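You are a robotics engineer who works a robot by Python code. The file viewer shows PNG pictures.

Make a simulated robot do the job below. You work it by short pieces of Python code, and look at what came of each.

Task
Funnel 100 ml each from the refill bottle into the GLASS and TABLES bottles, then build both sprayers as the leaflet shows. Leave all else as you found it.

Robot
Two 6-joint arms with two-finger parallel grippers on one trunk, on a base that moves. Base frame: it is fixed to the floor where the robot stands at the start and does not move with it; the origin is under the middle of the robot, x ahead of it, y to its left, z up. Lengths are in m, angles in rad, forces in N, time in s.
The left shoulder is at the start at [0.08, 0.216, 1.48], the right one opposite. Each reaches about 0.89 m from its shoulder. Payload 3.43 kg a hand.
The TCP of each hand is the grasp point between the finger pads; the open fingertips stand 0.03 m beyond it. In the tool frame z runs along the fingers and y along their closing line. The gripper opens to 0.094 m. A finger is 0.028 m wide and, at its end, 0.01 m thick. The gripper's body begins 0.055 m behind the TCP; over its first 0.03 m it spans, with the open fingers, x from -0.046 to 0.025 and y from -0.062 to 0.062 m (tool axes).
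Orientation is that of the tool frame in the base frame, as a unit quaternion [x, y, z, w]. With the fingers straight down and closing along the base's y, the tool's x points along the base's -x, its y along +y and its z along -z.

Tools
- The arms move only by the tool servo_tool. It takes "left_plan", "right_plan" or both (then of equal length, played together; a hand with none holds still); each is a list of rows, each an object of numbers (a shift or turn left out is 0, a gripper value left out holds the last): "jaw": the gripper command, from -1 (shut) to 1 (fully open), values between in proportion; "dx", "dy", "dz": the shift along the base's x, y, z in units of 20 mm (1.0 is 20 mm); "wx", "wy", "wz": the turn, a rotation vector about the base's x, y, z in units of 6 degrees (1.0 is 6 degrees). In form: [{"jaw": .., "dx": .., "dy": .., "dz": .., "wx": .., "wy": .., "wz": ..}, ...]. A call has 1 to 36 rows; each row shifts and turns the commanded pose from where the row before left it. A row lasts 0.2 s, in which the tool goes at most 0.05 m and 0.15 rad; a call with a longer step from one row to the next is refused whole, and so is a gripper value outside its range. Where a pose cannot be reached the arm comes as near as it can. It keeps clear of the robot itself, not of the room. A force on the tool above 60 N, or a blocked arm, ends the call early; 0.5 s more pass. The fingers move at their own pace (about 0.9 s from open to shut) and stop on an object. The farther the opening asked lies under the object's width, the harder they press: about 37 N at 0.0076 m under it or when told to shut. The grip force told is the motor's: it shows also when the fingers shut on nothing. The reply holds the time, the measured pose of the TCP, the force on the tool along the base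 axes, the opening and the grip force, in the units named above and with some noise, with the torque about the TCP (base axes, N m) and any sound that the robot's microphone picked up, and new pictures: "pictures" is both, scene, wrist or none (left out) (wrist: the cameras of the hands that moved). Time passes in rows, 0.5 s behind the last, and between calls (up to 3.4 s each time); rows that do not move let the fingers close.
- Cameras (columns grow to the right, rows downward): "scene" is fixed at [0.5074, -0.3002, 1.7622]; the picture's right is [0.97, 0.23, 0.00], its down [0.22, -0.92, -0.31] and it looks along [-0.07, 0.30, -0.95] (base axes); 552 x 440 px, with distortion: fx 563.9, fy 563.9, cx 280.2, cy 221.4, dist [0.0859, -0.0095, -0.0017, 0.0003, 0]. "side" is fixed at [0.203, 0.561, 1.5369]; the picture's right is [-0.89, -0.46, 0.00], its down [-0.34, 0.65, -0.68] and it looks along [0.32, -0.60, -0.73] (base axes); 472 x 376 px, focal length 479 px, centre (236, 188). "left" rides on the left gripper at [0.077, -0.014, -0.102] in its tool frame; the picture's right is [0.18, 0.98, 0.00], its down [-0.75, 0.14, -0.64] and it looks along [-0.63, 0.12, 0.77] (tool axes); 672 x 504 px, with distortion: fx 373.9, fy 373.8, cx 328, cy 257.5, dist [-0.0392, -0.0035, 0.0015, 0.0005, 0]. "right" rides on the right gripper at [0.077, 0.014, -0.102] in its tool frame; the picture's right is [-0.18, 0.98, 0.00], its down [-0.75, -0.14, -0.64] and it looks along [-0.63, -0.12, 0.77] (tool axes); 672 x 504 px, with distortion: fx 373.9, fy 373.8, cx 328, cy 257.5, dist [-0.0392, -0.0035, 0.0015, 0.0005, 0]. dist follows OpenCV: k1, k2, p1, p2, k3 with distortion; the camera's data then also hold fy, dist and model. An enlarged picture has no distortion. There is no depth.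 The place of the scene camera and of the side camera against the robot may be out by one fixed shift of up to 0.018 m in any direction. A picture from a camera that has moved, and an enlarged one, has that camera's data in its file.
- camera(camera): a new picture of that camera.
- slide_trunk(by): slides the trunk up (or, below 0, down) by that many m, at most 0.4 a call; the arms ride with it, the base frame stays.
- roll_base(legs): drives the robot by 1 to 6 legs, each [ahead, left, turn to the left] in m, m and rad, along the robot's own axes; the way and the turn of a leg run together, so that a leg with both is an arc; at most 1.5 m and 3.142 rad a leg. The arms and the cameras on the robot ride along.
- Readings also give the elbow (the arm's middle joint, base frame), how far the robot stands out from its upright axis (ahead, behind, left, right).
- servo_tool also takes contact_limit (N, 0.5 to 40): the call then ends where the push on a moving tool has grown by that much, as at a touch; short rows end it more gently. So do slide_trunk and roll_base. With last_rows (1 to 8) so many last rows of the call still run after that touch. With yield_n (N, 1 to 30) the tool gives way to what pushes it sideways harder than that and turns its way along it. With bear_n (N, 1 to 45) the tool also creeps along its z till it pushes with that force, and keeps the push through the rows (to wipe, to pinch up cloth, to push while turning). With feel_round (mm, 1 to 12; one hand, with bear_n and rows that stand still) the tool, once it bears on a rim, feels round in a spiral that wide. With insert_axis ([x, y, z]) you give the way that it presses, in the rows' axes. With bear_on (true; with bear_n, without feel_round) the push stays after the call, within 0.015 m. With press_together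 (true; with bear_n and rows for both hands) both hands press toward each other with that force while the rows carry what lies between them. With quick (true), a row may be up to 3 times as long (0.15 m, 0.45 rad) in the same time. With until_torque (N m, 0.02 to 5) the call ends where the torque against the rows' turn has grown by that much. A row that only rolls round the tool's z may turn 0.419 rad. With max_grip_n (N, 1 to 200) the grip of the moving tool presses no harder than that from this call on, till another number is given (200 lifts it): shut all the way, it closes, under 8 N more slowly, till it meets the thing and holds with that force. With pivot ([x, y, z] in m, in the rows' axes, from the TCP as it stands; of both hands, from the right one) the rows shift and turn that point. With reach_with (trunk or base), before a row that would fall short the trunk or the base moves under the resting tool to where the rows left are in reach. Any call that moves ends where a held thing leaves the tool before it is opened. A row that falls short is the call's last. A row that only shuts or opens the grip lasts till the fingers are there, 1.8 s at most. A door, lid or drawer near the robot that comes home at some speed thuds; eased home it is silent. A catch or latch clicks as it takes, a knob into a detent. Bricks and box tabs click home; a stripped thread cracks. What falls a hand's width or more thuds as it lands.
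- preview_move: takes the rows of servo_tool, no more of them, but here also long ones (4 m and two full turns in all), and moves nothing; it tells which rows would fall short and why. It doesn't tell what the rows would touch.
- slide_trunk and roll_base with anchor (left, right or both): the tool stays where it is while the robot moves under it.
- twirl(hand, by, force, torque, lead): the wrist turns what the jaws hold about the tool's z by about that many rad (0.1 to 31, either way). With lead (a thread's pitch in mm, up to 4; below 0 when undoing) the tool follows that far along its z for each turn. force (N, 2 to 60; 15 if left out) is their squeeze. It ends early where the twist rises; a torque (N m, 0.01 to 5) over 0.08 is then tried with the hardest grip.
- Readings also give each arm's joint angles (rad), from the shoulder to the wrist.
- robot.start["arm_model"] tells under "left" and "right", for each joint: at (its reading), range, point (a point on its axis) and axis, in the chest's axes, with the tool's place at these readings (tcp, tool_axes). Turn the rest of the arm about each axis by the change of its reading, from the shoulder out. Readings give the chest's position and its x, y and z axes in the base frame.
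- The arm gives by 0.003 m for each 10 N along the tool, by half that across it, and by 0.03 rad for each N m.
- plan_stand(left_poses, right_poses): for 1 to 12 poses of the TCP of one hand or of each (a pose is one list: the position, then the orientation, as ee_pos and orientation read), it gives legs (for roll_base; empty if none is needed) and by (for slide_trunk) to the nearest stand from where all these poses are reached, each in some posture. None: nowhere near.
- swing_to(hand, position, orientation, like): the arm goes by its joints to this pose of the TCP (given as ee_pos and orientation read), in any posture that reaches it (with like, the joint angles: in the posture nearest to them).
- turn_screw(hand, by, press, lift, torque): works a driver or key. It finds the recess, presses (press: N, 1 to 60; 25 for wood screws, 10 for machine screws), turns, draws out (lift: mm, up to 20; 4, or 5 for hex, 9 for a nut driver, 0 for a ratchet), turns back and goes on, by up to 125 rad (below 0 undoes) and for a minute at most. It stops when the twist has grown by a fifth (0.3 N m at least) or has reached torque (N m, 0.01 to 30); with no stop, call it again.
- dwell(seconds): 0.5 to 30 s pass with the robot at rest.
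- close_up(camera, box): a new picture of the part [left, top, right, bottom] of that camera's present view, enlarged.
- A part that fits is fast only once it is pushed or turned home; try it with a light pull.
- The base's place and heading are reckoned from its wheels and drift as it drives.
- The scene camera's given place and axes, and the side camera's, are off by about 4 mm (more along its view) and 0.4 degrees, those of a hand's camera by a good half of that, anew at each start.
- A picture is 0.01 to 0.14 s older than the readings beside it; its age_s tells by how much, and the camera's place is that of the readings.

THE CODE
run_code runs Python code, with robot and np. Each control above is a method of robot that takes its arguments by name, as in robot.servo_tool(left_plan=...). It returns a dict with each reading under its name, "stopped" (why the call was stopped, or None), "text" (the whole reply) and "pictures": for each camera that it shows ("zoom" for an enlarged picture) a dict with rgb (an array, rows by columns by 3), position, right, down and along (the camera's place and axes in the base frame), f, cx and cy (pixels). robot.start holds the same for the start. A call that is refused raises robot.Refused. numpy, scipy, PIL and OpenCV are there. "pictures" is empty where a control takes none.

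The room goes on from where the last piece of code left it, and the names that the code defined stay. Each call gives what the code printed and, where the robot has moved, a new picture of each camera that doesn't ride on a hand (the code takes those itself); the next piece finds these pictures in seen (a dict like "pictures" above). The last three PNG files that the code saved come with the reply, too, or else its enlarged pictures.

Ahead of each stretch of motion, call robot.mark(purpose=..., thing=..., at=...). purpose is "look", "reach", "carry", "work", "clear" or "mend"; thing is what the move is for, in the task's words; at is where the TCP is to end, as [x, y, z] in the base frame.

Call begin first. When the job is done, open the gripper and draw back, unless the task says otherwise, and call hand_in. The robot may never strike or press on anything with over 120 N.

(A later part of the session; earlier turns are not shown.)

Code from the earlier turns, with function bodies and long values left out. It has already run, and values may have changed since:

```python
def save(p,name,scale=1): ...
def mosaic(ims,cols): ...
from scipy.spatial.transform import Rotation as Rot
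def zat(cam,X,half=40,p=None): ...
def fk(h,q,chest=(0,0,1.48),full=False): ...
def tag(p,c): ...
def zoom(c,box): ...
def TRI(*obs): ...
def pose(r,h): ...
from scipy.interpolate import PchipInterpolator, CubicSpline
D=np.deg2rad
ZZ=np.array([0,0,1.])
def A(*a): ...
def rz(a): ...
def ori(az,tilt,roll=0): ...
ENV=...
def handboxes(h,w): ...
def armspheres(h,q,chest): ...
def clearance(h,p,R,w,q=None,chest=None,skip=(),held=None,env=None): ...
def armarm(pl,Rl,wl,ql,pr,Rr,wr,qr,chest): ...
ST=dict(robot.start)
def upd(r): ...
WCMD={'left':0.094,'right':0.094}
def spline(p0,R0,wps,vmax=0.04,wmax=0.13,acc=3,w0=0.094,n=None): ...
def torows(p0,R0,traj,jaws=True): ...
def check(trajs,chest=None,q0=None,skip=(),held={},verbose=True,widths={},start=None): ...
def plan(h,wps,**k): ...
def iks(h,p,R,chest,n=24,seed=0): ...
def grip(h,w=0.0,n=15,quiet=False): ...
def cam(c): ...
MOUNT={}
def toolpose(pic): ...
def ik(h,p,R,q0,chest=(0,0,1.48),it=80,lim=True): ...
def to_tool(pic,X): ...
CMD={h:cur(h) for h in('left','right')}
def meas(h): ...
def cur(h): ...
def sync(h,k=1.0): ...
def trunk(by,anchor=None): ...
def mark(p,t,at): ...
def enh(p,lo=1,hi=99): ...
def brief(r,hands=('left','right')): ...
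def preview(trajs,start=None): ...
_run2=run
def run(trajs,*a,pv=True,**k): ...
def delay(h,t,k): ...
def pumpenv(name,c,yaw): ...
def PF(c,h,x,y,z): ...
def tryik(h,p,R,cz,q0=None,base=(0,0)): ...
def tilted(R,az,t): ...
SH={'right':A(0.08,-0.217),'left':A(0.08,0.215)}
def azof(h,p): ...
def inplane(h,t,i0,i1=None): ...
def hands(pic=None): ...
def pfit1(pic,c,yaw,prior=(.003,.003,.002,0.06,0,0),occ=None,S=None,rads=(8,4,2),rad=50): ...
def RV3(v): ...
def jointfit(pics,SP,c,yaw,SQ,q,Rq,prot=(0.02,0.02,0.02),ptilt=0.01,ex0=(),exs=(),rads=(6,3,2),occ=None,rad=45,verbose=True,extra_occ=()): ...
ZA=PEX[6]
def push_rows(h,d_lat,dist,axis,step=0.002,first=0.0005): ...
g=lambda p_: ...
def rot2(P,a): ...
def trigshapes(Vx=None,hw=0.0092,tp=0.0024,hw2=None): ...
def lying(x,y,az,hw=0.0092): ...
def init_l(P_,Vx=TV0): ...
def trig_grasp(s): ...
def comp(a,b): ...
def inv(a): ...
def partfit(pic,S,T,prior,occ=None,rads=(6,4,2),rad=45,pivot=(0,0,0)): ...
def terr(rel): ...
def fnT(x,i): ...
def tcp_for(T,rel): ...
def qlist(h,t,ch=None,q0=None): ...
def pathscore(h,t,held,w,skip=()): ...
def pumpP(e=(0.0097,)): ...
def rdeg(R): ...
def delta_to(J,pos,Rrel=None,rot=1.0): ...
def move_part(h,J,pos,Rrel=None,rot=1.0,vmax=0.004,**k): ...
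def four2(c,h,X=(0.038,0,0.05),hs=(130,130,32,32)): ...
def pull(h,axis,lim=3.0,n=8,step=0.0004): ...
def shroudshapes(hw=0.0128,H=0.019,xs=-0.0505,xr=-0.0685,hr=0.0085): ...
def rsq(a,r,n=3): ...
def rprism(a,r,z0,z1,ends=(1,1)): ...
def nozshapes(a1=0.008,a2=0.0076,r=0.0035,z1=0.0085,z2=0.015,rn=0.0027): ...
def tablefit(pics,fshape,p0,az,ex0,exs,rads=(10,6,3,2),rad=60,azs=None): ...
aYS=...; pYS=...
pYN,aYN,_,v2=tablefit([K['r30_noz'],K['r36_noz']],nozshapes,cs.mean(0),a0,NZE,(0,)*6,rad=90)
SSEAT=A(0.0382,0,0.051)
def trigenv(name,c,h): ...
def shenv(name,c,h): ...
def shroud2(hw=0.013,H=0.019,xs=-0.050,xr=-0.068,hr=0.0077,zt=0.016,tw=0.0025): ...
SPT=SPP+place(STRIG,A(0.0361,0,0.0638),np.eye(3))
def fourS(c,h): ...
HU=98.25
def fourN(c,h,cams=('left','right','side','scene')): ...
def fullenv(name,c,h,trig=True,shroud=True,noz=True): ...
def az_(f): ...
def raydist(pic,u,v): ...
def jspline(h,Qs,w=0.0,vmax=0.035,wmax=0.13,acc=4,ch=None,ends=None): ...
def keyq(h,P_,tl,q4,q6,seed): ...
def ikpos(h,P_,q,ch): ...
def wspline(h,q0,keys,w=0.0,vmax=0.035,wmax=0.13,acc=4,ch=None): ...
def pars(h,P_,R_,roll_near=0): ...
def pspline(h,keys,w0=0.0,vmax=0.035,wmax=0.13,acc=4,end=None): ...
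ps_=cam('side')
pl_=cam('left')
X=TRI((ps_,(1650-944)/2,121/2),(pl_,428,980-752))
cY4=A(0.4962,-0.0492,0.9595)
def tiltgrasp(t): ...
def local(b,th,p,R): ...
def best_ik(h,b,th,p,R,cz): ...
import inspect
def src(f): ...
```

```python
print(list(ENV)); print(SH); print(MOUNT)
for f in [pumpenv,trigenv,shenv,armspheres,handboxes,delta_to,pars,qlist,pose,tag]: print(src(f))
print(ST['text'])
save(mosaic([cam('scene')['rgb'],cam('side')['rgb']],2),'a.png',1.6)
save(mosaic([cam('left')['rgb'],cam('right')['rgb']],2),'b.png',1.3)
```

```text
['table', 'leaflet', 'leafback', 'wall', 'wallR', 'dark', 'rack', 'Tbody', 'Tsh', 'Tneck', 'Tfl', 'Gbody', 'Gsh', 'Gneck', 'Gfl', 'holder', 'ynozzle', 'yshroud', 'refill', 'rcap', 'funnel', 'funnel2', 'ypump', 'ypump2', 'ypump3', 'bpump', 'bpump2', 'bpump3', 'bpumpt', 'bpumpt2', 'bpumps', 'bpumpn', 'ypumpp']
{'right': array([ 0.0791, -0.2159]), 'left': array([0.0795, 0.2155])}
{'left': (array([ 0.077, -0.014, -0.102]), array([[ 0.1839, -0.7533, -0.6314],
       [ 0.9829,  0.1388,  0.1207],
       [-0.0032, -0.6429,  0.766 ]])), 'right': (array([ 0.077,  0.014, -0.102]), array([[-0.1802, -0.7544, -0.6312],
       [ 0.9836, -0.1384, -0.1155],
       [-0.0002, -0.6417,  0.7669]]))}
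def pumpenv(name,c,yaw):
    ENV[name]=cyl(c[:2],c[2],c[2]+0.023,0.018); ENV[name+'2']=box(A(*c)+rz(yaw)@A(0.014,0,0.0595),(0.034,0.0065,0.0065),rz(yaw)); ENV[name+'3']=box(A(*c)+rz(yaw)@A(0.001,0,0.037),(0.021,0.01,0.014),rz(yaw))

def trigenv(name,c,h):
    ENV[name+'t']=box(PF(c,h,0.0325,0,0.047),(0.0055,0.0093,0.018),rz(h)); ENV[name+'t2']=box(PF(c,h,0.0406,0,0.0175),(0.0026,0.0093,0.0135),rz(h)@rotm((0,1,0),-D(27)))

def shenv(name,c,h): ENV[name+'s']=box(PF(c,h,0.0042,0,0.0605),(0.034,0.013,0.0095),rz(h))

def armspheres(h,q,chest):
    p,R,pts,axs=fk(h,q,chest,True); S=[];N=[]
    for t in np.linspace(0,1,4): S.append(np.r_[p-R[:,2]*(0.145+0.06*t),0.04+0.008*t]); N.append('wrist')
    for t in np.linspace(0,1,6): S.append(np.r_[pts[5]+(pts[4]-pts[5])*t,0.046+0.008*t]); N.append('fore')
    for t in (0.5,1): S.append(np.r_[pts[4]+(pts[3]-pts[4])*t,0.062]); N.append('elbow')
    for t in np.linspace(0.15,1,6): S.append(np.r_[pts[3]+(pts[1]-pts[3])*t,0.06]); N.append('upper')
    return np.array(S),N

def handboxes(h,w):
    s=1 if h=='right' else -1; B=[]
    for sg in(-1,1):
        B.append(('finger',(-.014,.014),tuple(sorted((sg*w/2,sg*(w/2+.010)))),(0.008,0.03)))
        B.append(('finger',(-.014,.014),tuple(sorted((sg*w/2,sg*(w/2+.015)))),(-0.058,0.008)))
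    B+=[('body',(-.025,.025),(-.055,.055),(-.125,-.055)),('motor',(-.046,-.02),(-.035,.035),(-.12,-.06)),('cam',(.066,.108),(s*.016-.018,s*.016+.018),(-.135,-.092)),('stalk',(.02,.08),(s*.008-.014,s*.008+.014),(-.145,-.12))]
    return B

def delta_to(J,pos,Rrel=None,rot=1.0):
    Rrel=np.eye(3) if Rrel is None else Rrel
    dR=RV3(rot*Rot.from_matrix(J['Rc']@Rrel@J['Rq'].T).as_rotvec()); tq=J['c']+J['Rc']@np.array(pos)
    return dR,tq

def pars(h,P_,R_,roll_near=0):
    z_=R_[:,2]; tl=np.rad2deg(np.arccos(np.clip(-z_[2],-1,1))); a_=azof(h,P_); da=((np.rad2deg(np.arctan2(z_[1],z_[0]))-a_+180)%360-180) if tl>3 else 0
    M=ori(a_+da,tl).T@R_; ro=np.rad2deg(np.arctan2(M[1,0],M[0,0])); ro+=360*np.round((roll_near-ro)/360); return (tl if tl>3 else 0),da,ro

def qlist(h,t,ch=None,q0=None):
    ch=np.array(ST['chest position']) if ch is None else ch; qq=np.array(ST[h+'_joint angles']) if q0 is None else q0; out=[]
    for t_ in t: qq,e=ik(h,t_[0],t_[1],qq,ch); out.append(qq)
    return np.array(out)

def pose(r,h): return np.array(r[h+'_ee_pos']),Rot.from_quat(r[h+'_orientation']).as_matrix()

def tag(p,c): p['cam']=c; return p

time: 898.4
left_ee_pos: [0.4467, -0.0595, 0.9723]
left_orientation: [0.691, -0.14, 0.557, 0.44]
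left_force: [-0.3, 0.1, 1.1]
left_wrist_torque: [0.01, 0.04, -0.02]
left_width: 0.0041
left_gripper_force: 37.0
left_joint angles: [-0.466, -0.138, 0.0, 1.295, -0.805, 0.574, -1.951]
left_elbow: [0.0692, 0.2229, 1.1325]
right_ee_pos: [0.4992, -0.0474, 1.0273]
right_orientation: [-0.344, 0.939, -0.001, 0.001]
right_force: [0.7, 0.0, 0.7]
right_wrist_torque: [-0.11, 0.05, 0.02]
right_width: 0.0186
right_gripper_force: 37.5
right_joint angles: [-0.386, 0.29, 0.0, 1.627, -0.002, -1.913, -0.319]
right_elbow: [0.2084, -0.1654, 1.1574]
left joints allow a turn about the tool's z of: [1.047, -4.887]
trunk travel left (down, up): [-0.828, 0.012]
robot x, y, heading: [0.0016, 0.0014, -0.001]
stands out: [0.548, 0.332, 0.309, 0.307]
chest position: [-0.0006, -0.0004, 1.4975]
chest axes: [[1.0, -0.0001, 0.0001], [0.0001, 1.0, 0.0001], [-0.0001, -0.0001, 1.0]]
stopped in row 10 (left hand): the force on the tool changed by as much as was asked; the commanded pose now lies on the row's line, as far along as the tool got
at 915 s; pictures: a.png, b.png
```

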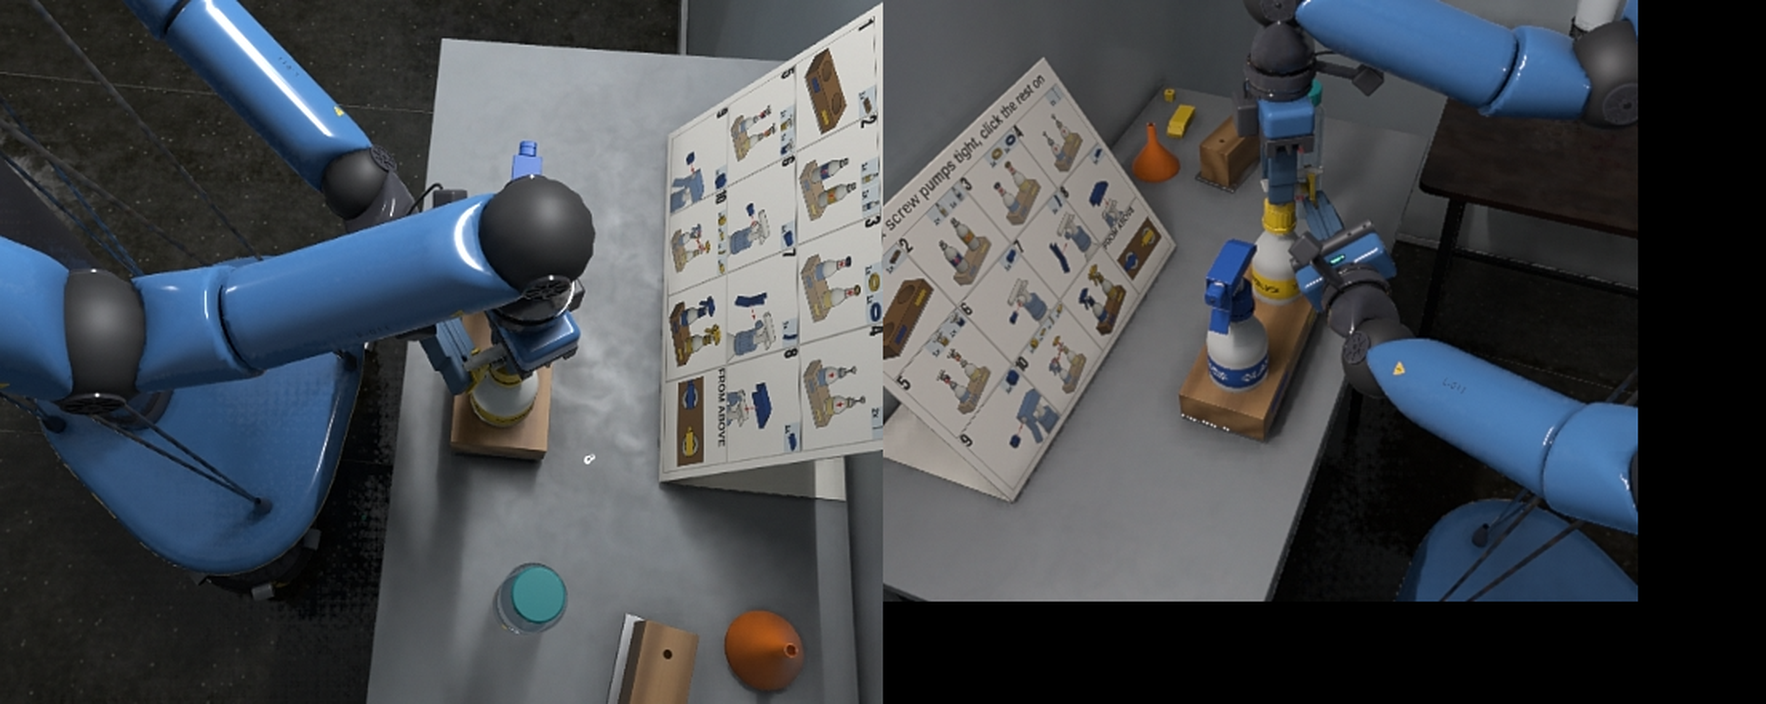

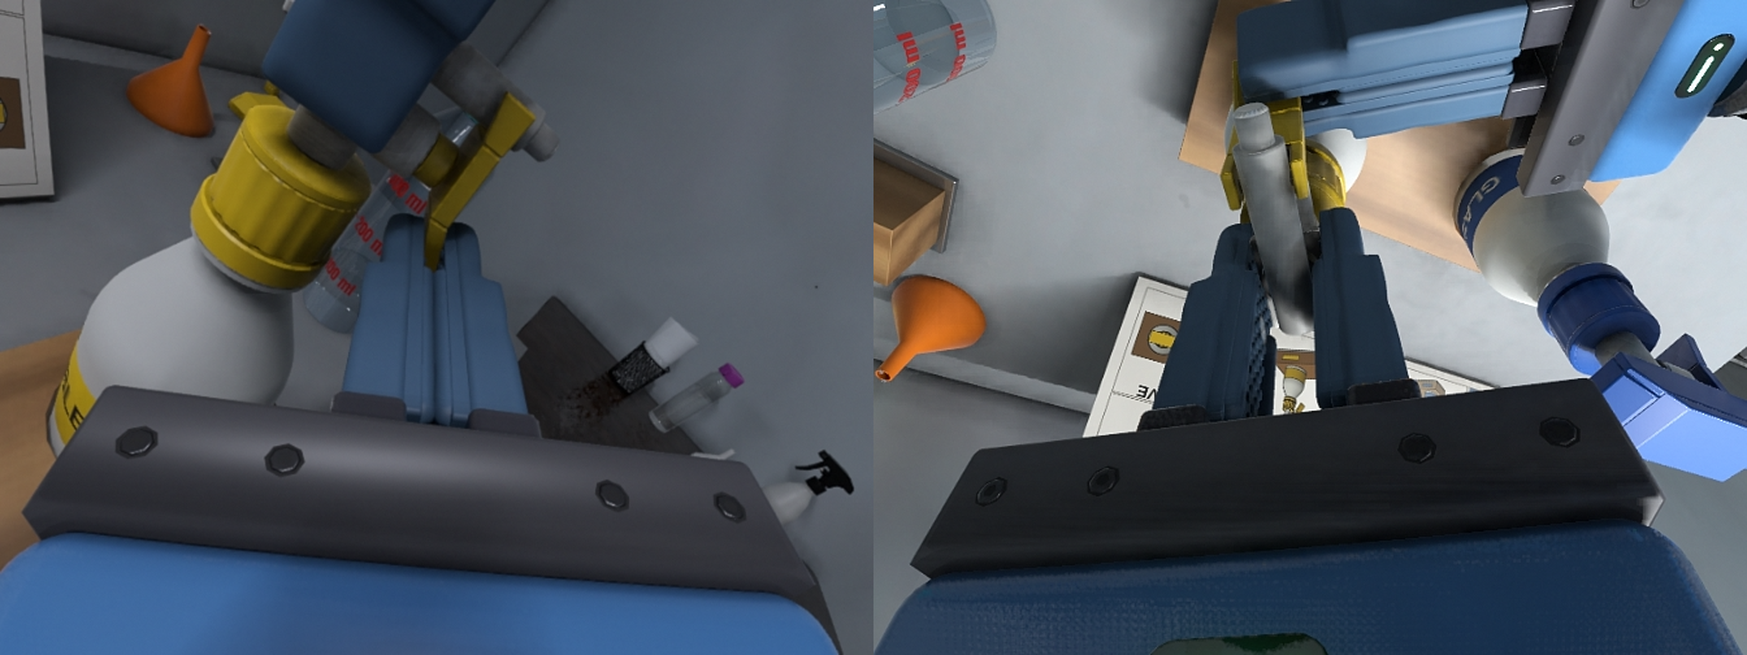

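```python
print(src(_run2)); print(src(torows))
B1=A(0.16,-0.155,0); CH=A(0.16,-0.155,1.505)
print(robot.start['arm_model']['right']['joints'] if 'joints' in robot.start['arm_model']['right'] else robot.start['arm_model']['right'])
for h in (220,230,240,250,260):
    pn=PF(cY4,h,0.0745+0.02,0,ZA); Rn=ori(h-180,90,180)
    s=iks('right',pn,Rn,CH,n=12)
    Ts=(PF(cY4,h,*(np.array(SSEAT)+A(0,0,0.022))),rz(h)); g=comp(Ts,tiltgrasp(12))
    s2=iks('right',g[0],g[1],CH,n=8)
    s3=iks('left',cY4+A(0,0,0.034+0.05),ori(h-180,0),CH,n=8); s4=iks('left',cY4+A(0,0,0.034),ori(HU-180,0),CH,n=8)
    print(h,'noz',[np.round(q,2).tolist() for q in s],'\n   shroud',[np.round(q,2).tolist() for q in s2],'\n   hold',[np.round(q,2).tolist() for q in s3],[np.round(q,2).tolist() for q in s4])
print({k:(ENV[k]) for k in ('table','leaflet','leafback','wall','wallR','dark','rack')})
```

```text
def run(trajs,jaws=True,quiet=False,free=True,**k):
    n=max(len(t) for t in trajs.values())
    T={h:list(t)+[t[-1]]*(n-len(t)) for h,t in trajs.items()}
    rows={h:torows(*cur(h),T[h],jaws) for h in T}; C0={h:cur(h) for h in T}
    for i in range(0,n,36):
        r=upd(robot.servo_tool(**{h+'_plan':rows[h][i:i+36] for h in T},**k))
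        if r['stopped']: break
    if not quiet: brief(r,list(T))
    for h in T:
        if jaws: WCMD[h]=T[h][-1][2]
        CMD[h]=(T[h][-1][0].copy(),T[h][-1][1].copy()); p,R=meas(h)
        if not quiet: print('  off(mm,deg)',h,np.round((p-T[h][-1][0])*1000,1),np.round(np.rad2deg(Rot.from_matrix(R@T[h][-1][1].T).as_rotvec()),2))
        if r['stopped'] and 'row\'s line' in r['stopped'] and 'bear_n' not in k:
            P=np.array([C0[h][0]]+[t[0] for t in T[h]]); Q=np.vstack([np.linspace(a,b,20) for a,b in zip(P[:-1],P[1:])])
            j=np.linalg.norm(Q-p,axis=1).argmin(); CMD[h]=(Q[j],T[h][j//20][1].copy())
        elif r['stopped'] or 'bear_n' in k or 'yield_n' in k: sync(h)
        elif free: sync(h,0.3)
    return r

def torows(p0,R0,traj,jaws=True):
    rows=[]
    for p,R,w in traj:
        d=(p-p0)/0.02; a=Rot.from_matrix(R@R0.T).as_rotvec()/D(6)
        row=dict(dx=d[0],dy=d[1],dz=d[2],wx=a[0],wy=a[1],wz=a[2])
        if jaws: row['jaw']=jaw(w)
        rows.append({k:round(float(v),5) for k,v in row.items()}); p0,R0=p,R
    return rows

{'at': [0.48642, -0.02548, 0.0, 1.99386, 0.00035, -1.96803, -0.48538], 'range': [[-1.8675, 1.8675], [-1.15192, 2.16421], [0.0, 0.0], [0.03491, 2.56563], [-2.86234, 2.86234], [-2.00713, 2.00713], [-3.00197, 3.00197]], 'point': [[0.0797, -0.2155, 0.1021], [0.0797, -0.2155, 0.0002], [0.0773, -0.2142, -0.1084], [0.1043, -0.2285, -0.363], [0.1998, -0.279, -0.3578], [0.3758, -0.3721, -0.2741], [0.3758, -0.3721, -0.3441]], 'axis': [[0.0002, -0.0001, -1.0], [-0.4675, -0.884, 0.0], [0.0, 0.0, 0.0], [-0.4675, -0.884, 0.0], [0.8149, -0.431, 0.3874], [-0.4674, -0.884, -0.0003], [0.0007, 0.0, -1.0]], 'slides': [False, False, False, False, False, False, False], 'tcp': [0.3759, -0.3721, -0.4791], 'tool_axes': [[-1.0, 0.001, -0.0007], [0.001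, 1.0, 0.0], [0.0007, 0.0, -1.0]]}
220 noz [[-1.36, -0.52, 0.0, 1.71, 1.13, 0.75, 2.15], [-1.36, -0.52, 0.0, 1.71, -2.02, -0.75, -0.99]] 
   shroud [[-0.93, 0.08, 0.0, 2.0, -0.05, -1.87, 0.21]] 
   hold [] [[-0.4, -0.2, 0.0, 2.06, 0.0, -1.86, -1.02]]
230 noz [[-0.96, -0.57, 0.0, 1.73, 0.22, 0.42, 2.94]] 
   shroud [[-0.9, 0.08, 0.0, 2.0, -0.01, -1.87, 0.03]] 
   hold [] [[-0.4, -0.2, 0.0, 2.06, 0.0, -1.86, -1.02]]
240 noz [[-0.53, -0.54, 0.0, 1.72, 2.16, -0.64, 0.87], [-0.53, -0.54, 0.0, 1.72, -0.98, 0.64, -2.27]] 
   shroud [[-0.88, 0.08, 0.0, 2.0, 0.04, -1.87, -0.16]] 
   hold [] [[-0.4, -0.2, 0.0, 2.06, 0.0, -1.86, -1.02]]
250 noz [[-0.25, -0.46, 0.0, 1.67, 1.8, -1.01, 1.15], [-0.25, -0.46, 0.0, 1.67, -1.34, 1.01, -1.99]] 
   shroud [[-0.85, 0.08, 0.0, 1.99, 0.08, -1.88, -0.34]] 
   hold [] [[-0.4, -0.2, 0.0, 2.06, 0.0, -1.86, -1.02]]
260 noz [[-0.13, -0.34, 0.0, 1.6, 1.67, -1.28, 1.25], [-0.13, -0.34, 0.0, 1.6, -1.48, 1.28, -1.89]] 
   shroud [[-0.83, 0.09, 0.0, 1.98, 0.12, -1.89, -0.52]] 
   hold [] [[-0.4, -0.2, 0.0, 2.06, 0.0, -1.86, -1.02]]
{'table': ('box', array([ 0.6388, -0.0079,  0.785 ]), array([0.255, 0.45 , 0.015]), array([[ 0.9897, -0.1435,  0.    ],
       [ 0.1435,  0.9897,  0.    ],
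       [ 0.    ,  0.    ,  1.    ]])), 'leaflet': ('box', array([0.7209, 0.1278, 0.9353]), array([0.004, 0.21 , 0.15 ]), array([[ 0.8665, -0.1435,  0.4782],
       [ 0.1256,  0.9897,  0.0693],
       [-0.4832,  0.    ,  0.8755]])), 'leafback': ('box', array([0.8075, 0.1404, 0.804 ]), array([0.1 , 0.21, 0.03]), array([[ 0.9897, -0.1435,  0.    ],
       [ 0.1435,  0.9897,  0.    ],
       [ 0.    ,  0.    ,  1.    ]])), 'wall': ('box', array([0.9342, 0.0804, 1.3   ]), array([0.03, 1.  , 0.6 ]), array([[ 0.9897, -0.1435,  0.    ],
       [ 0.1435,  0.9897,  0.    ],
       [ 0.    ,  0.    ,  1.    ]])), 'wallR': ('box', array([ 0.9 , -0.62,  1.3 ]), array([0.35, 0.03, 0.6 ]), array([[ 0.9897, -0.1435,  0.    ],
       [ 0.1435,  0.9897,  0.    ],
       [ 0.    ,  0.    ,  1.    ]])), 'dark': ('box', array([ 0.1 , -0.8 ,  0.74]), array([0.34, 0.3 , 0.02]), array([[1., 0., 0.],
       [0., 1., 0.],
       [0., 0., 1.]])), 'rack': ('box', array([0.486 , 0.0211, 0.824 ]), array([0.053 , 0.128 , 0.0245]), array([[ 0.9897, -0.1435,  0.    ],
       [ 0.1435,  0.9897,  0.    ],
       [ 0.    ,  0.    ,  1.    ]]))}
at 915 s; pictures: none, as the robot has not moved
```

```python
HY=245.0
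fullenv('ypump',cY4,220,shroud=False,noz=False)
rs=np.random.RandomState(1); Xp=PF(cY4,HY,0.01,0,0.058); cand=[]
qh=A(-0.4,-0.2,0,2.06,0,-1.86,1.53); qn=np.array(ST['left_joint angles'])
for i in range(60000):
    q=A(rs.uniform(0.3,1.3),rs.uniform(-0.1,0.5),0,rs.uniform(1.7,2.45),rs.uniform(-1.4,1.4),rs.uniform(-1.85,-0.6),rs.uniform(-2.8,0))
    p,R=fk('left',q,CH)
    if p[2]<1.505-0.36: continue
    cp=p+R@MOUNT['left'][0]; x=(R@MOUNT['left'][1]).T@(Xp-cp)
    if x[2]<0.1: continue
    u,v=328+374*x[0]/x[2],257+374*x[1]/x[2]
    if not(90<u<580 and 50<v<150): continue
    d=cp-Xp; a=np.rad2deg(np.arctan2(d[1],d[0]))
    if not 112<a<190: continue
    cand.append((np.abs(q-qh)[[0,1,3,4,5]].sum()+0.3*np.abs(q-qn)[[0,1,3,4,5,6]].sum()+3*np.linalg.norm(d),q,p,R,a,u,v,np.linalg.norm(d)))
cand.sort(key=lambda c:c[0]); print(len(cand)); good=[]
for c in cand[:400]:
    q=c[1]; m=(9,)
    for ch in [A(0.16,-0.155,z) for z in (1.22,1.3,1.4,1.505)]:
        p,R=fk('left',q,ch); m=min(m,clearance('left',p,R,0.07,q,ch)[0])
    if m[0]>0.035:
        good.append(c); print(round(c[0],2),np.round(q,2),np.round(c[2],3),np.round(c[3][:,2],2),'dir',round(c[4]),'px',round(c[5]),round(c[6]),round(c[7],2),m)
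    if len(good)>7: break
```

```text
0
at 915 s; pictures: none, as the robot has not moved
```

```python
cand=[]; cnt=np.zeros(4,int)
for i in range(80000):
    q=A(rs.uniform(0.2,1.5),rs.uniform(-0.12,0.5),0,rs.uniform(1.6,2.45),rs.uniform(-1.7,1.7),rs.uniform(-1.9,-0.6),rs.uniform(-2.8,1.5))
    p,R=fk('left',q,CH)
    if p[2]<1.505-0.38: continue
    cnt[0]+=1
    cp=p+R@MOUNT['left'][0]; x=(R@MOUNT['left'][1]).T@(Xp-cp)
    if x[2]<0.1: continue
    u,v=328+374*x[0]/x[2],257+374*x[1]/x[2]
    if not(70<u<600 and 40<v<(130 if 220<u<450 else 260)): continue
    cnt[1]+=1
    d=cp-Xp; a=np.rad2deg(np.arctan2(d[1],d[0]))%360
    if not 95<a<190: continue
    cand.append((np.abs(q-qh)[[0,1,3,4,5]].sum()+0.3*np.abs(q-qn)[[0,1,3,4,5,6]].sum()+3*np.linalg.norm(d),q,p,R,a,u,v,np.linalg.norm(d)))
cand.sort(key=lambda c:c[0]); print(cnt,len(cand), max([c[4] for c in cand] or [0])); good=[]
for c in cand[:600]:
    q=c[1]; m=(9,)
    for ch in [A(0.16,-0.155,z) for z in (1.22,1.3,1.4,1.505)]:
        p,R=fk('left',q,ch); m=min(m,clearance('left',p,R,0.07,q,ch)[0])
    if m[0]>0.035:
        good.append(c); print(round(c[0],2),np.round(q,2),np.round(c[2],3),np.round(c[3][:,2],2),'dir',round(c[4]),'px',round(c[5]),round(c[6]),round(c[7],2),m)
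    if len(good)>9: break
```

```text
[66089    11     0     0] 1 100.11400068660019
at 915 s; pictures: none, as the robot has not moved
```

```python
def jspline(h,keys,ws=None,chest=None,vmax=0.04,wmax=0.135,acc=3,n=None,off=True):
    "keys: joint vectors, the first is the start; the model's offset at the start fades out"
    ch=np.array(ST['chest position'] if chest is None else chest,float); K=np.array(keys,float); ws=np.array(ws if ws is not None else [WCMD[h]]*len(K))
    st_=lambda a,b:max(np.linalg.norm(b[0]-a[0])/vmax,Rot.from_matrix(b[1]@a[1].T).magnitude()/wmax)+1e-9
    seg=[max(sum(st_(fk(h,a+(b-a)*t,ch),fk(h,a+(b-a)*(t+0.1),ch)) for t in np.arange(10)/10),0.3) for a,b in zip(K[:-1],K[1:])]
    s=np.r_[0,np.cumsum(seg)]; f=PchipInterpolator(s,K); ss=np.linspace(0,s[-1],300); PP=[fk(h,f(x),ch) for x in ss]
    L=np.r_[0,np.cumsum([st_(a,b) for a,b in zip(PP[:-1],PP[1:])])]; N=n or 1
    while True:
        k=np.arange(N)+0.5; v=np.minimum(1,np.minimum(k,N-k)/acc+0.5/acc)
        if v.sum()>=L[-1] or n: break
        N+=1
    return [(*fk(h,f(x),ch),float(np.interp(x,s,ws))) for x in np.clip(np.interp(np.cumsum(v)/v.sum()*L[-1],L,ss),0,s[-1])]
pl,Rl=cur('left'); ch0=np.array(ST['chest position'])
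qa,_=ik('left',pl,Rl,ST['left_joint angles'],ch0); qb,_=ik('left',pl-Rl[:,2]*0.03,Rl,qa,ch0); qc,_=ik('left',pl-Rl[:,2]*0.065+A(-0.025,0,0.02),Rl,qb,ch0)
print(np.round(qa,2),np.round(qb,2),np.round(qc,2))
QP=A(1.15,0.0,0,2.05,0,-1.05,-1.0)
keys=[qa,qb,qc,A(-0.42,-0.45,0,1.85,-0.3,0.42,-2.3),A(0.05,-0.35,0,2.0,0,0.12,-2.3),A(0.5,-0.15,0,2.05,0,-0.3,-1.8),QP]
tl=jspline('left',keys,ws=[0.011,0.011,0.011,0.03,0.05,0.06,0.07],acc=4)
for t in tl: print(np.round(t[0],3),np.round(t[1][:,2],2),round(t[2],3))
check({'left':tl[3:]},q0={'left':qb})
Q=qlist('left',tl); print(np.round(np.sin(Q[:,0])*-Q[:,1],2))
print(preview({'left':tl}))
for z in (1.22,1.3,1.4,1.505):
    ch=A(0.16,-0.155,z); p,R=fk('left',QP,ch); print(z,np.round(p,3),clearance('left',p,R,0.07,QP,ch)[:2])
```

```text
[-0.46 -0.13  0.    1.28 -0.81  0.58 -1.95] [-0.41 -0.21  0.    1.35 -0.87  0.62 -1.91] [-0.38 -0.37  0.    1.55 -0.94  0.62 -1.83]
[ 0.441 -0.051  0.971] [ 0.64 -0.77  0.  ] 0.011
[ 0.428 -0.037  0.971] [ 0.64 -0.77  0.  ] 0.011
[ 0.404 -0.022  0.973] [ 0.64 -0.76 -0.01] 0.011
[ 0.38  -0.009  0.995] [ 0.64 -0.76  0.01] 0.012
[ 0.385 -0.002  1.032] [ 0.68 -0.73  0.09] 0.016
[0.395 0.011 1.067] [ 0.74 -0.65  0.17] 0.021
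[0.408 0.029 1.098] [ 0.8  -0.56  0.22] 0.026
[0.423 0.044 1.119] [ 0.85 -0.47  0.23] 0.032
[0.444 0.072 1.134] [ 0.9  -0.38  0.23] 0.036
[0.463 0.104 1.145] [ 0.93 -0.29  0.23] 0.039
[0.479 0.137 1.154] [ 0.95 -0.19  0.23] 0.042
[0.493 0.173 1.162] [ 0.97 -0.1   0.22] 0.045
[0.503 0.209 1.169] [ 0.98 -0.01  0.21] 0.048
[0.512 0.247 1.175] [0.98 0.07 0.19] 0.05
[0.52  0.284 1.182] [0.97 0.15 0.17] 0.052
[0.526 0.321 1.191] [0.96 0.23 0.15] 0.054
[0.53  0.358 1.199] [0.95 0.3  0.13] 0.056
[0.529 0.396 1.206] [0.92 0.37 0.1 ] 0.057
[0.524 0.433 1.209] [0.9  0.44 0.06] 0.059
[0.513 0.47  1.206] [0.86 0.51 0.01] 0.06
[0.497 0.505 1.201] [ 0.82  0.57 -0.05] 0.062
[0.479 0.538 1.196] [ 0.77  0.62 -0.11] 0.063
[0.458 0.569 1.191] [ 0.72  0.67 -0.16] 0.064
[0.435 0.595 1.185] [ 0.67  0.71 -0.22] 0.065
[0.41  0.619 1.178] [ 0.61  0.74 -0.28] 0.066
[0.384 0.639 1.171] [ 0.55  0.76 -0.34] 0.067
[0.357 0.655 1.163] [ 0.49  0.78 -0.39] 0.068
[0.329 0.668 1.154] [ 0.43  0.78 -0.45] 0.069
[0.308 0.675 1.146] [ 0.39  0.78 -0.5 ] 0.069
[0.294 0.678 1.141] [ 0.36  0.77 -0.53] 0.07
[0.287 0.679 1.138] [ 0.34  0.77 -0.54] 0.07
rows 28 {'left': {'err': 0.0, 'dq': 0.23, 'marg': 0.52, 'err_i': 27, 'j': (3, 27), 'dq_i': 3}} armarm (0.0257, 'leftfinger', 'rightbody', 4)
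  near: [('l', 'bpumps', 0.0577, 'body', 6), ('l', 'bpumpn', 0.0599, 'body', 6), ('l', 'bpump2', 0.0623, 'body', 6), ('l', 'bpumpt', 0.0636, 'body', 6), ('l', 'ypumpt', 0.0665, 'finger', 0), ('l', 'ypumpt2', 0.0667, 'finger', 0), ('l', 'ypump3', 0.0689, 'finger', 0)]
  q: {'left': array([ 1.15, -0.  ,  0.  ,  2.05, -0.  , -1.05, -1.  ])}
[-0.07 -0.08 -0.11 -0.14 -0.16 -0.17 -0.18 -0.18 -0.15 -0.11 -0.07 -0.04 -0.    0.02  0.05  0.06  0.07  0.07  0.07  0.07  0.07  0.06  0.05  0.04  0.03  0.02
  0.01  0.01  0.    0.    0.  ]
every row is in reach
1.22 [0.448 0.525 0.861] [(0.0352, 'table', 'fore'), (0.0757, 'rack', 'fore')]
1.3 [0.448 0.525 0.941] [(0.1042, 'table', 'elbow'), (0.1066, 'rack', 'elbow')]
1.4 [0.448 0.525 1.041] [(0.1168, 'bpumpn', 'fore'), (0.1203, 'bpumps', 'fore')]
1.505 [0.448 0.525 1.146] [(0.1565, 'bpumps', 'elbow'), (0.1592, 'bpumpn', 'elbow')]
at 919 s; pictures: scene, side
```

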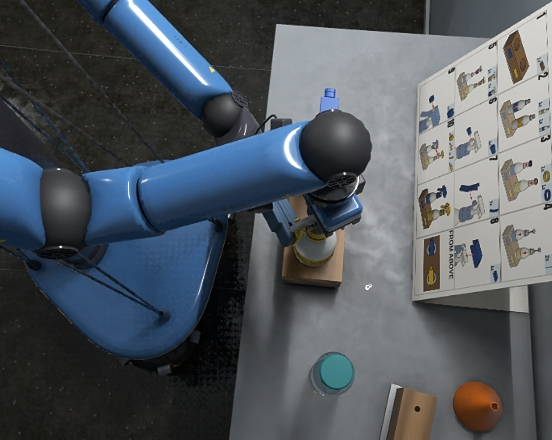

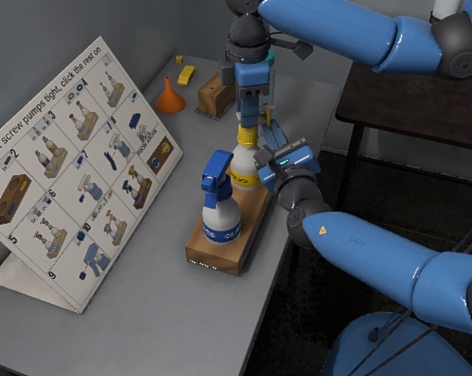

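```python
keys=[qa,qb,qc,A(-0.33,-0.47,0,1.8,-0.45,0.45,-2.2),A(0.1,-0.35,0,1.97,0,0.14,-2.3),A(0.52,-0.15,0,2.05,0,-0.3,-1.8),QP]
tl=jspline('left',keys,ws=[0.011,0.011,0.011,0.03,0.05,0.06,0.07],acc=4)
z_=Rl[:,2]
tl=[(pl,Rl,0.011),(pl-z_*0.008,Rl,0.011),(pl-z_*0.028,Rl,0.011)]+tl[2:]
for t in tl[:6]: print(np.round(t[0],4))
q_,st_=check({'left':tl[3:]},q0={'left':qb})
print(preview({'left':tl}))
mark('clear','yellow trigger',tl[-1][0])
r=run({'left':tl})
print(np.round(ST['left_joint angles'],2))
z1=zat('right',PF(cY4,220,0.03,0,0.04),170); z2=zat('side',PF(cY4,220,0.02,0,0.03),45)
save(mosaic([z1['rgb'],z2['rgb']],2),'a.png')
```

```text
[ 0.4467 -0.0594  0.9709]
[ 0.4415 -0.0533  0.9709]
[ 0.4286 -0.038   0.9708]
[ 0.403  -0.0226  0.9738]
[ 0.3791 -0.0075  0.9964]
[0.3853 0.0111 1.0298]
rows 28 {'left': {'err': 0.0, 'dq': 0.18, 'marg': 0.52, 'err_i': 27, 'j': (3, 27), 'dq_i': 3}} armarm (0.0429, 'leftfinger', 'rightbody', 4)
  near: [('l', 'bpumps', 0.0362, 'finger', 4), ('l', 'ypumpt2', 0.0409, 'finger', 0), ('l', 'ypumpt', 0.0415, 'finger', 0), ('l', 'ypump3', 0.0421, 'finger', 0), ('l', 'ypump', 0.0427, 'finger', 0), ('l', 'bpump2', 0.0445, 'finger', 4), ('l', 'bpumpn', 0.0494, 'body', 6)]
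  q: {'left': array([ 1.15, -0.  ,  0.  ,  2.05, -0.  , -1.05, -1.  ])}
every row is in reach
t=929.7 stopped=None chest=1.498
 left p=[0.2875, 0.6797, 1.1384] q=[ 1.15  0.    0.    2.05 -0.   -1.06 -1.  ] w=0.0699 g=0.1 F=[0.4, -0.3, -0.5] T=[-0.01, 0.01, 0.0]
  off(mm,deg) left [0.5 0.4 0.3] [0.03 0.1  0.09]
[ 1.15  0.    0.    2.05 -0.   -1.06 -1.  ]
at 930 s; pictures: scene, side, a.png
```

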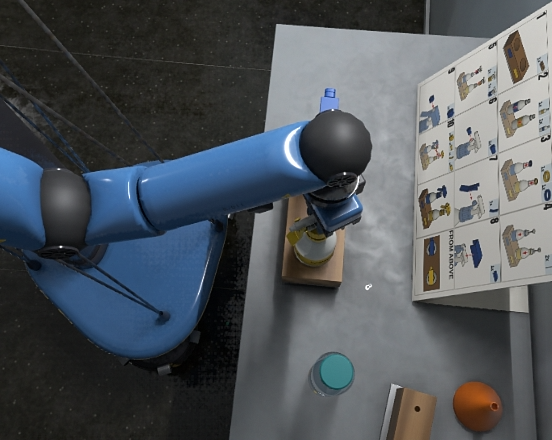

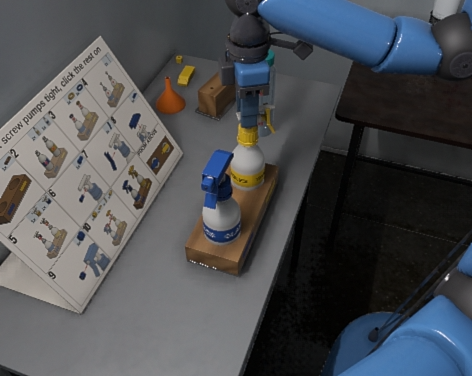

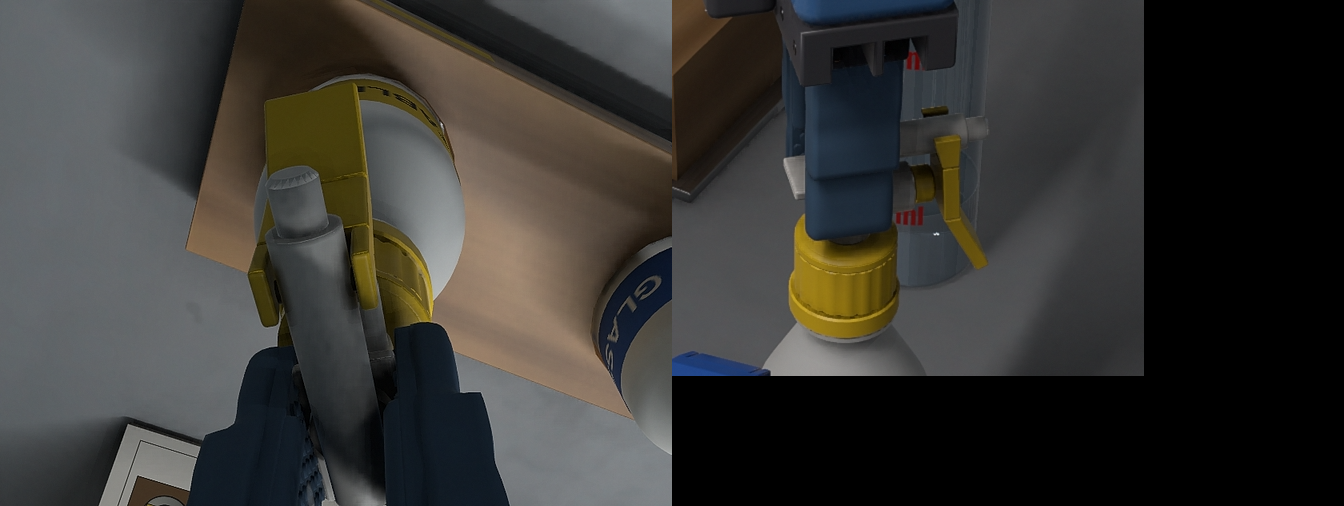

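```python
pr,Rr=cur('right'); ax=np.array([cY4[0],cY4[1],pr[2]])
n=7; k=np.arange(n)+0.5; v=np.minimum(k,n-k)+0.5; s=np.cumsum(v)/v.sum()
t1=[(ax+rz(25*x)@(pr-ax),rz(25*x)@Rr,WCMD['right']) for x in s]
check({'right':t1},skip=[k for k in ENV if k.startswith(('ypump','T'))])
fullenv('ypump',cY4,HY,shroud=False,noz=False)
G=comp((np.array(pYS),rz(aYS)),tiltgrasp(12)); print(pYS,G[0],np.round(G[1][:,2],3))
CZS=1.36
for dz in (0,0.03,0.07):
    print(dz,[np.round(q,2) for q in iks('right',G[0]-G[1][:,2]*dz,G[1],A(0.16,-0.155,CZS),n=8)])
Plook=G[0]-G[1][:,2]*0.065; P0=Plook-B1+ZZ*(1.498-CZS); print(P0)
p1,R1,_=t1[-1]
t2=[(p1,R1,0.04)]+spline(p1,R1,[(p1+ZZ*0.022,R1,0.04),(p1+A(0.004,-0.003,0.042),tilted(R1,0,3),0.04),(p1+A(0.05,-0.05,0.052),tilted(rz(12)@R1,40,9),0.045),(P0,G[1],0.05)],w0=0.04,acc=3,vmax=0.035)
q1_=qlist('right',t1)[-1]
q_,st_=check({'right':t2},q0={'right':q1_},start={'right':(p1,R1,0.04)})
# the drive
for f in np.linspace(0,1,5):
    ch=A(0,0,1.498)+B1*f
    print(f,clearance('right',P0+B1*f,G[1],0.05,q_['right'],ch)[:3],clearance('left',cur('left')[0]+B1*f,cur('left')[1],0.07,QP,ch)[:1])
print(clearance('right',Plook,G[1],0.05,q_['right'],A(0.16,-0.155,CZS))[:4])
print(preview({'right':t1+t2}))
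```

```text
rows 7 {'right': {'err': 0.0, 'dq': 0.11, 'marg': 0.1, 'err_i': 6, 'dq_i': 3, 'j': (5, 6)}} armarm (0.2998, 'leftupper', 'rightelbow', 5)
  near: [('r', 'bpumps', 0.0717, 'body', 0), ('r', 'bpump2', 0.0814, 'body', 0), ('r', 'bpump3', 0.0926, 'body', 0), ('r', 'bpump', 0.1021, 'finger', 6)]
  q: {'right': array([-0.39,  0.29,  0.  ,  1.62,  0.  , -1.91, -0.75])}
[ 0.836  -0.381   0.7995] [ 0.8301 -0.3518  0.8348] [-0.041  0.204 -0.978]
0 [array([ 0.04,  0.9 ,  0.  ,  0.38,  0.21, -1.33, -1.86])]
0.03 [array([ 0.05,  0.82,  0.  ,  0.63,  0.2 , -1.5 , -1.84])]
0.07 [array([ 0.06,  0.79,  0.  ,  0.8 ,  0.2 , -1.65, -1.82])]
[ 0.6728 -0.2101  1.0363]
rows 12 {'right': {'err': 0.0, 'dq': 0.2, 'marg': 0.02, 'err_i': 11, 'j': (5, 2), 'dq_i': 9}} armarm (0.2991, 'leftupper', 'rightelbow', 2)
  near: [('r', 'ypump3', 0.0093, 'finger', 0), ('r', 'ypump2', 0.0128, 'finger', 0), ('r', 'ypump', 0.0153, 'finger', 0), ('r', 'Tneck', 0.0196, 'finger', 0), ('r', 'ypumpt', 0.0204, 'finger', 1), ('r', 'rcap', 0.0558, 'finger', 9), ('r', 'ypumpt2', 0.0566, 'finger', 3)]
  q: {'right': array([ 0.06,  0.8 ,  0.  ,  0.78,  0.2 , -1.63, -1.82])}
0.0 [(0.0628, 'rcap', 'finger'), (0.064, 'refill', 'finger'), (0.129, 'leaflet', 'finger')] [(0.3323, 'bpumpn', 'elbow')]
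0.25 [(0.0954, 'refill', 'finger'), (0.0955, 'rcap', 'finger'), (0.1252, 'funnel2', 'finger')] [(0.2831, 'bpumpn', 'elbow')]
0.5 [(0.1239, 'funnel2', 'finger'), (0.1349, 'refill', 'finger'), (0.1373, 'rcap', 'finger')] [(0.2362, 'bpumpn', 'elbow')]
0.75 [(0.1107, 'wall', 'body'), (0.1351, 'funnel2', 'finger'), (0.1407, 'wallR', 'cam')] [(0.1929, 'bpumpn', 'elbow')]
1.0 [(0.0766, 'wall', 'body'), (0.0966, 'wallR', 'cam'), (0.1618, 'funnel2', 'finger')] [(0.1527, 'bpumps', 'elbow')]
[(0.0488, 'yshroud', 'finger'), (0.0661, 'table', 'finger'), (0.0663, 'ynozzle', 'finger'), (0.067, 'holder', 'finger')]
every row is in reach
at 934 s; pictures: scene, side
```

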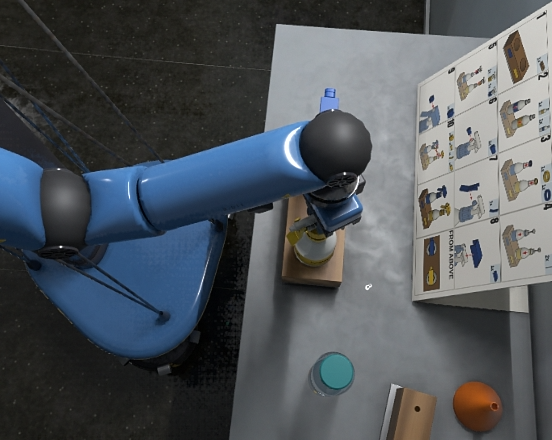

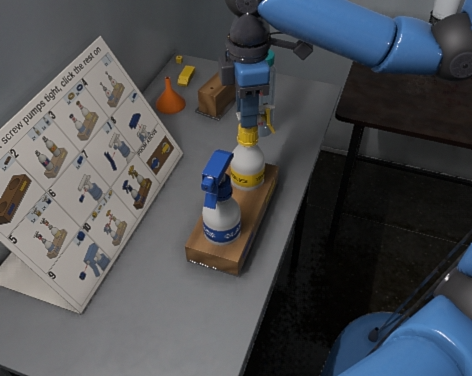

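```python
mark('work','TABLES pump head',t1[-1][0])
r=run({'right':t1},free=False)
assert not r['stopped']
p1,R1=cur('right'); CZS=1.345; P0=Plook-B1+ZZ*(1.498-CZS)
t2=[(p1,R1,0.04)]+spline(p1,R1,[(p1+ZZ*0.022,R1,0.04),(p1+A(0.004,-0.003,0.042),tilted(R1,0,4),0.04),(p1+A(0.05,-0.05,0.052),tilted(rz(12)@R1,40,10),0.045),(P0,G[1],0.05)],w0=0.04,acc=3,vmax=0.035)
check({'right':t2})
mark('clear','TABLES pump head',P0)
r=run({'right':t2})
Xw=PF(cY4,HY,0.015,0,0.045)
zs=[zat('scene',Xw,45),zat('side',Xw,42)]
save(mosaic([z['rgb'] for z in zs],2),'a.png',1.5)
```

```text
t=935.8 stopped=None chest=1.498
 right p=[0.4969, -0.0446, 1.027] q=[-0.39  0.29  0.    1.63  0.   -1.91 -0.75] w=0.0186 g=36.8 F=[-0.4, 0.5, 0.7] T=[0.05, 0.04, -0.02]
  off(mm,deg) right [-0.7  0.  -0.8] [ 0.02 -0.24  0.19]
rows 12 {'right': {'err': 0.0, 'dq': 0.19, 'marg': 0.02, 'err_i': 11, 'dq_i': 9, 'j': (5, 2)}} armarm (0.2989, 'leftupper', 'rightelbow', 2)
  near: [('r', 'ypump3', 0.0093, 'finger', 0), ('r', 'ypump2', 0.0127, 'finger', 2), ('r', 'ypump', 0.0153, 'finger', 0), ('r', 'Tneck', 0.0196, 'finger', 0), ('r', 'ypumpt', 0.0204, 'finger', 1), ('r', 'ypumpt2', 0.0562, 'finger', 3), ('r', 'rcap', 0.0595, 'finger', 9)]
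  q: {'right': array([ 0.06,  0.79,  0.  ,  0.84,  0.2 , -1.68, -1.81])}
t=939.9 stopped=None chest=1.498
 right p=[0.6727, -0.2101, 1.0484] q=[ 0.06  0.79  0.    0.84  0.21 -1.68 -1.82] w=0.0492 g=0.1 F=[-0.1, 0.6, -0.6] T=[0.02, -0.03, 0.02]
  off(mm,deg) right [-0.1 -0.  -2.9] [0.4  0.13 0.23]
at 941 s; pictures: scene, side, a.png
```

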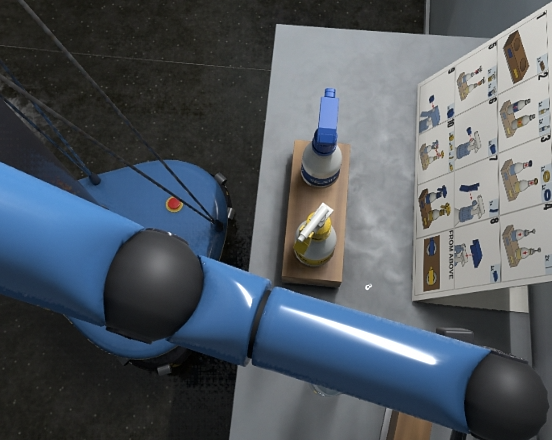

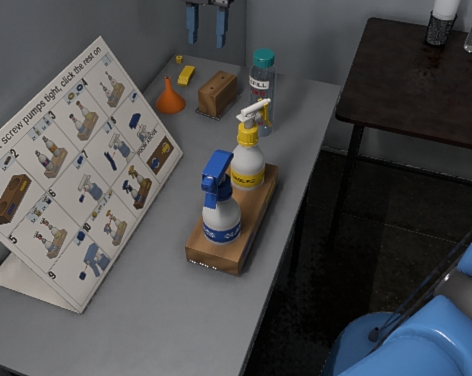

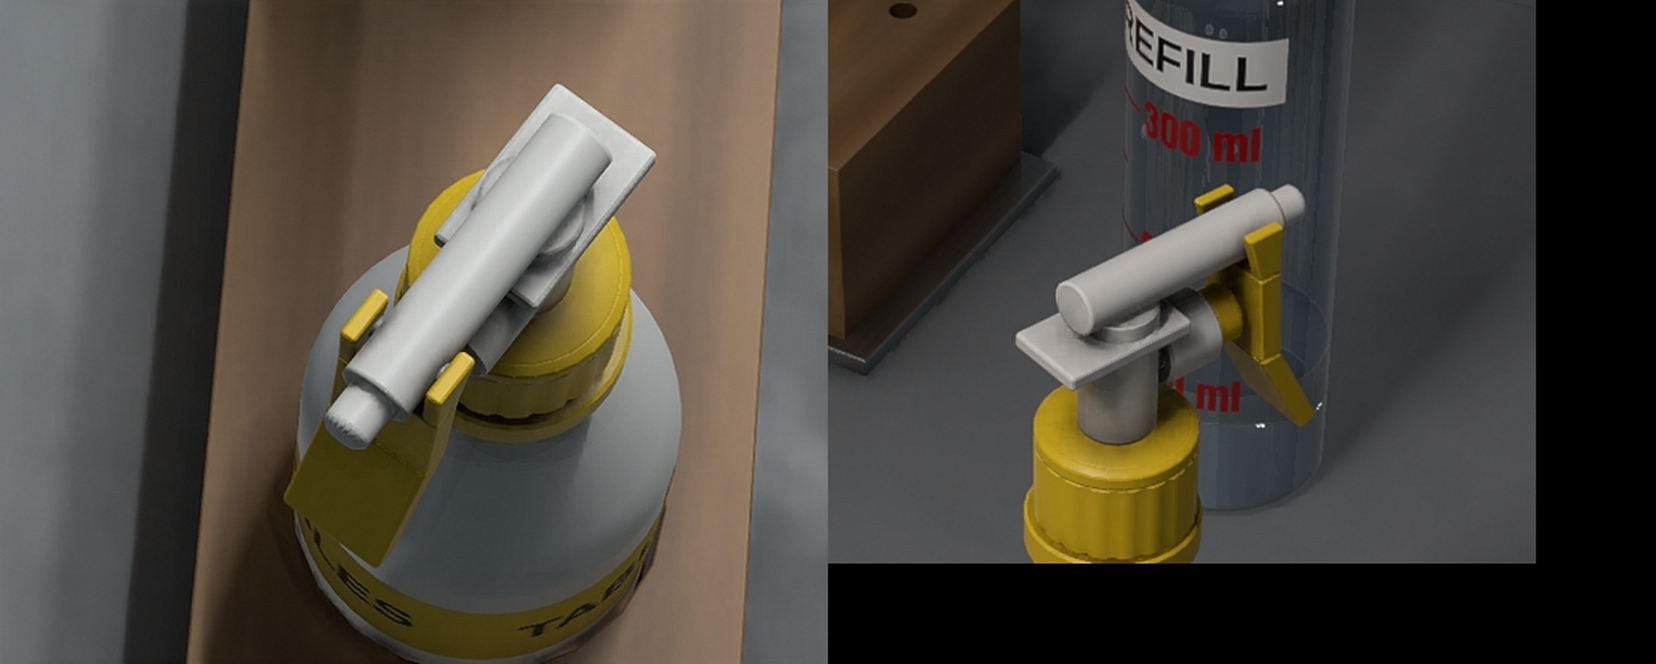

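```python
fy=[pfit1(z,cY4,HY,S=SPT) for z in zs]
for f in fy: print(np.round(f[0],4),round(f[1],2))
save(mosaic([f[2]['rgb'] for f in fy],2),'a.png',1.3)
mark('reach','yellow shroud',P0+B1)
r=upd(robot.roll_base(legs=[[0.16,-0.155,0.0]])); brief(r)
print(r['robot x, y, heading'],r['chest position'],r['chest axes'],r['stands out'])
for h in CMD: CMD[h]=meas(h)
p=r['pictures']['scene']; print(p['position'],p['along'])
```

```text
mfit median px 0.48 n 454
mfit median px 0.49 n 444
[ 0.4953 -0.0502  0.9608] 245.59
[ 0.495  -0.0478  0.96  ] 245.4
t=947.0 stopped=stopped in leg 1: the robot was blocked (the scanner: something stands in the base's way); the commanded pose is now the measured one chest=1.495
 left p=[0.4354, 0.533, 1.1392] q=[ 1.15  0.    0.    2.05 -0.   -1.06 -1.  ] w=0.0699 g=0.1 F=[-0.4, 0.3, 0.2] T=[-0.04, 0.01, 0.0]
 right p=[0.8223, -0.3554, 1.0487] q=[ 0.06  0.79  0.    0.84  0.21 -1.68 -1.82] w=0.0492 g=0.0 F=[0.1, -0.5, 0.0] T=[-0.01, 0.02, -0.01]
 stops so far: 1
 stopped in leg 1: the robot was blocked (the scanner: something stands in the base's way); the commanded pose is now the measured one
[0.1452, -0.1449, 0.006] [0.1504, -0.1462, 1.4952] [[1.0, 0.0032, -0.0002], [-0.0032, 1.0, 0.0], [0.0002, 0.0, 1.0]] [0.729, 0.405, 0.733, 0.376]
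[ 0.5074 -0.3002  1.7622] [-0.0721  0.3014 -0.9508]
at 947 s; pictures: scene, side, a.png
```

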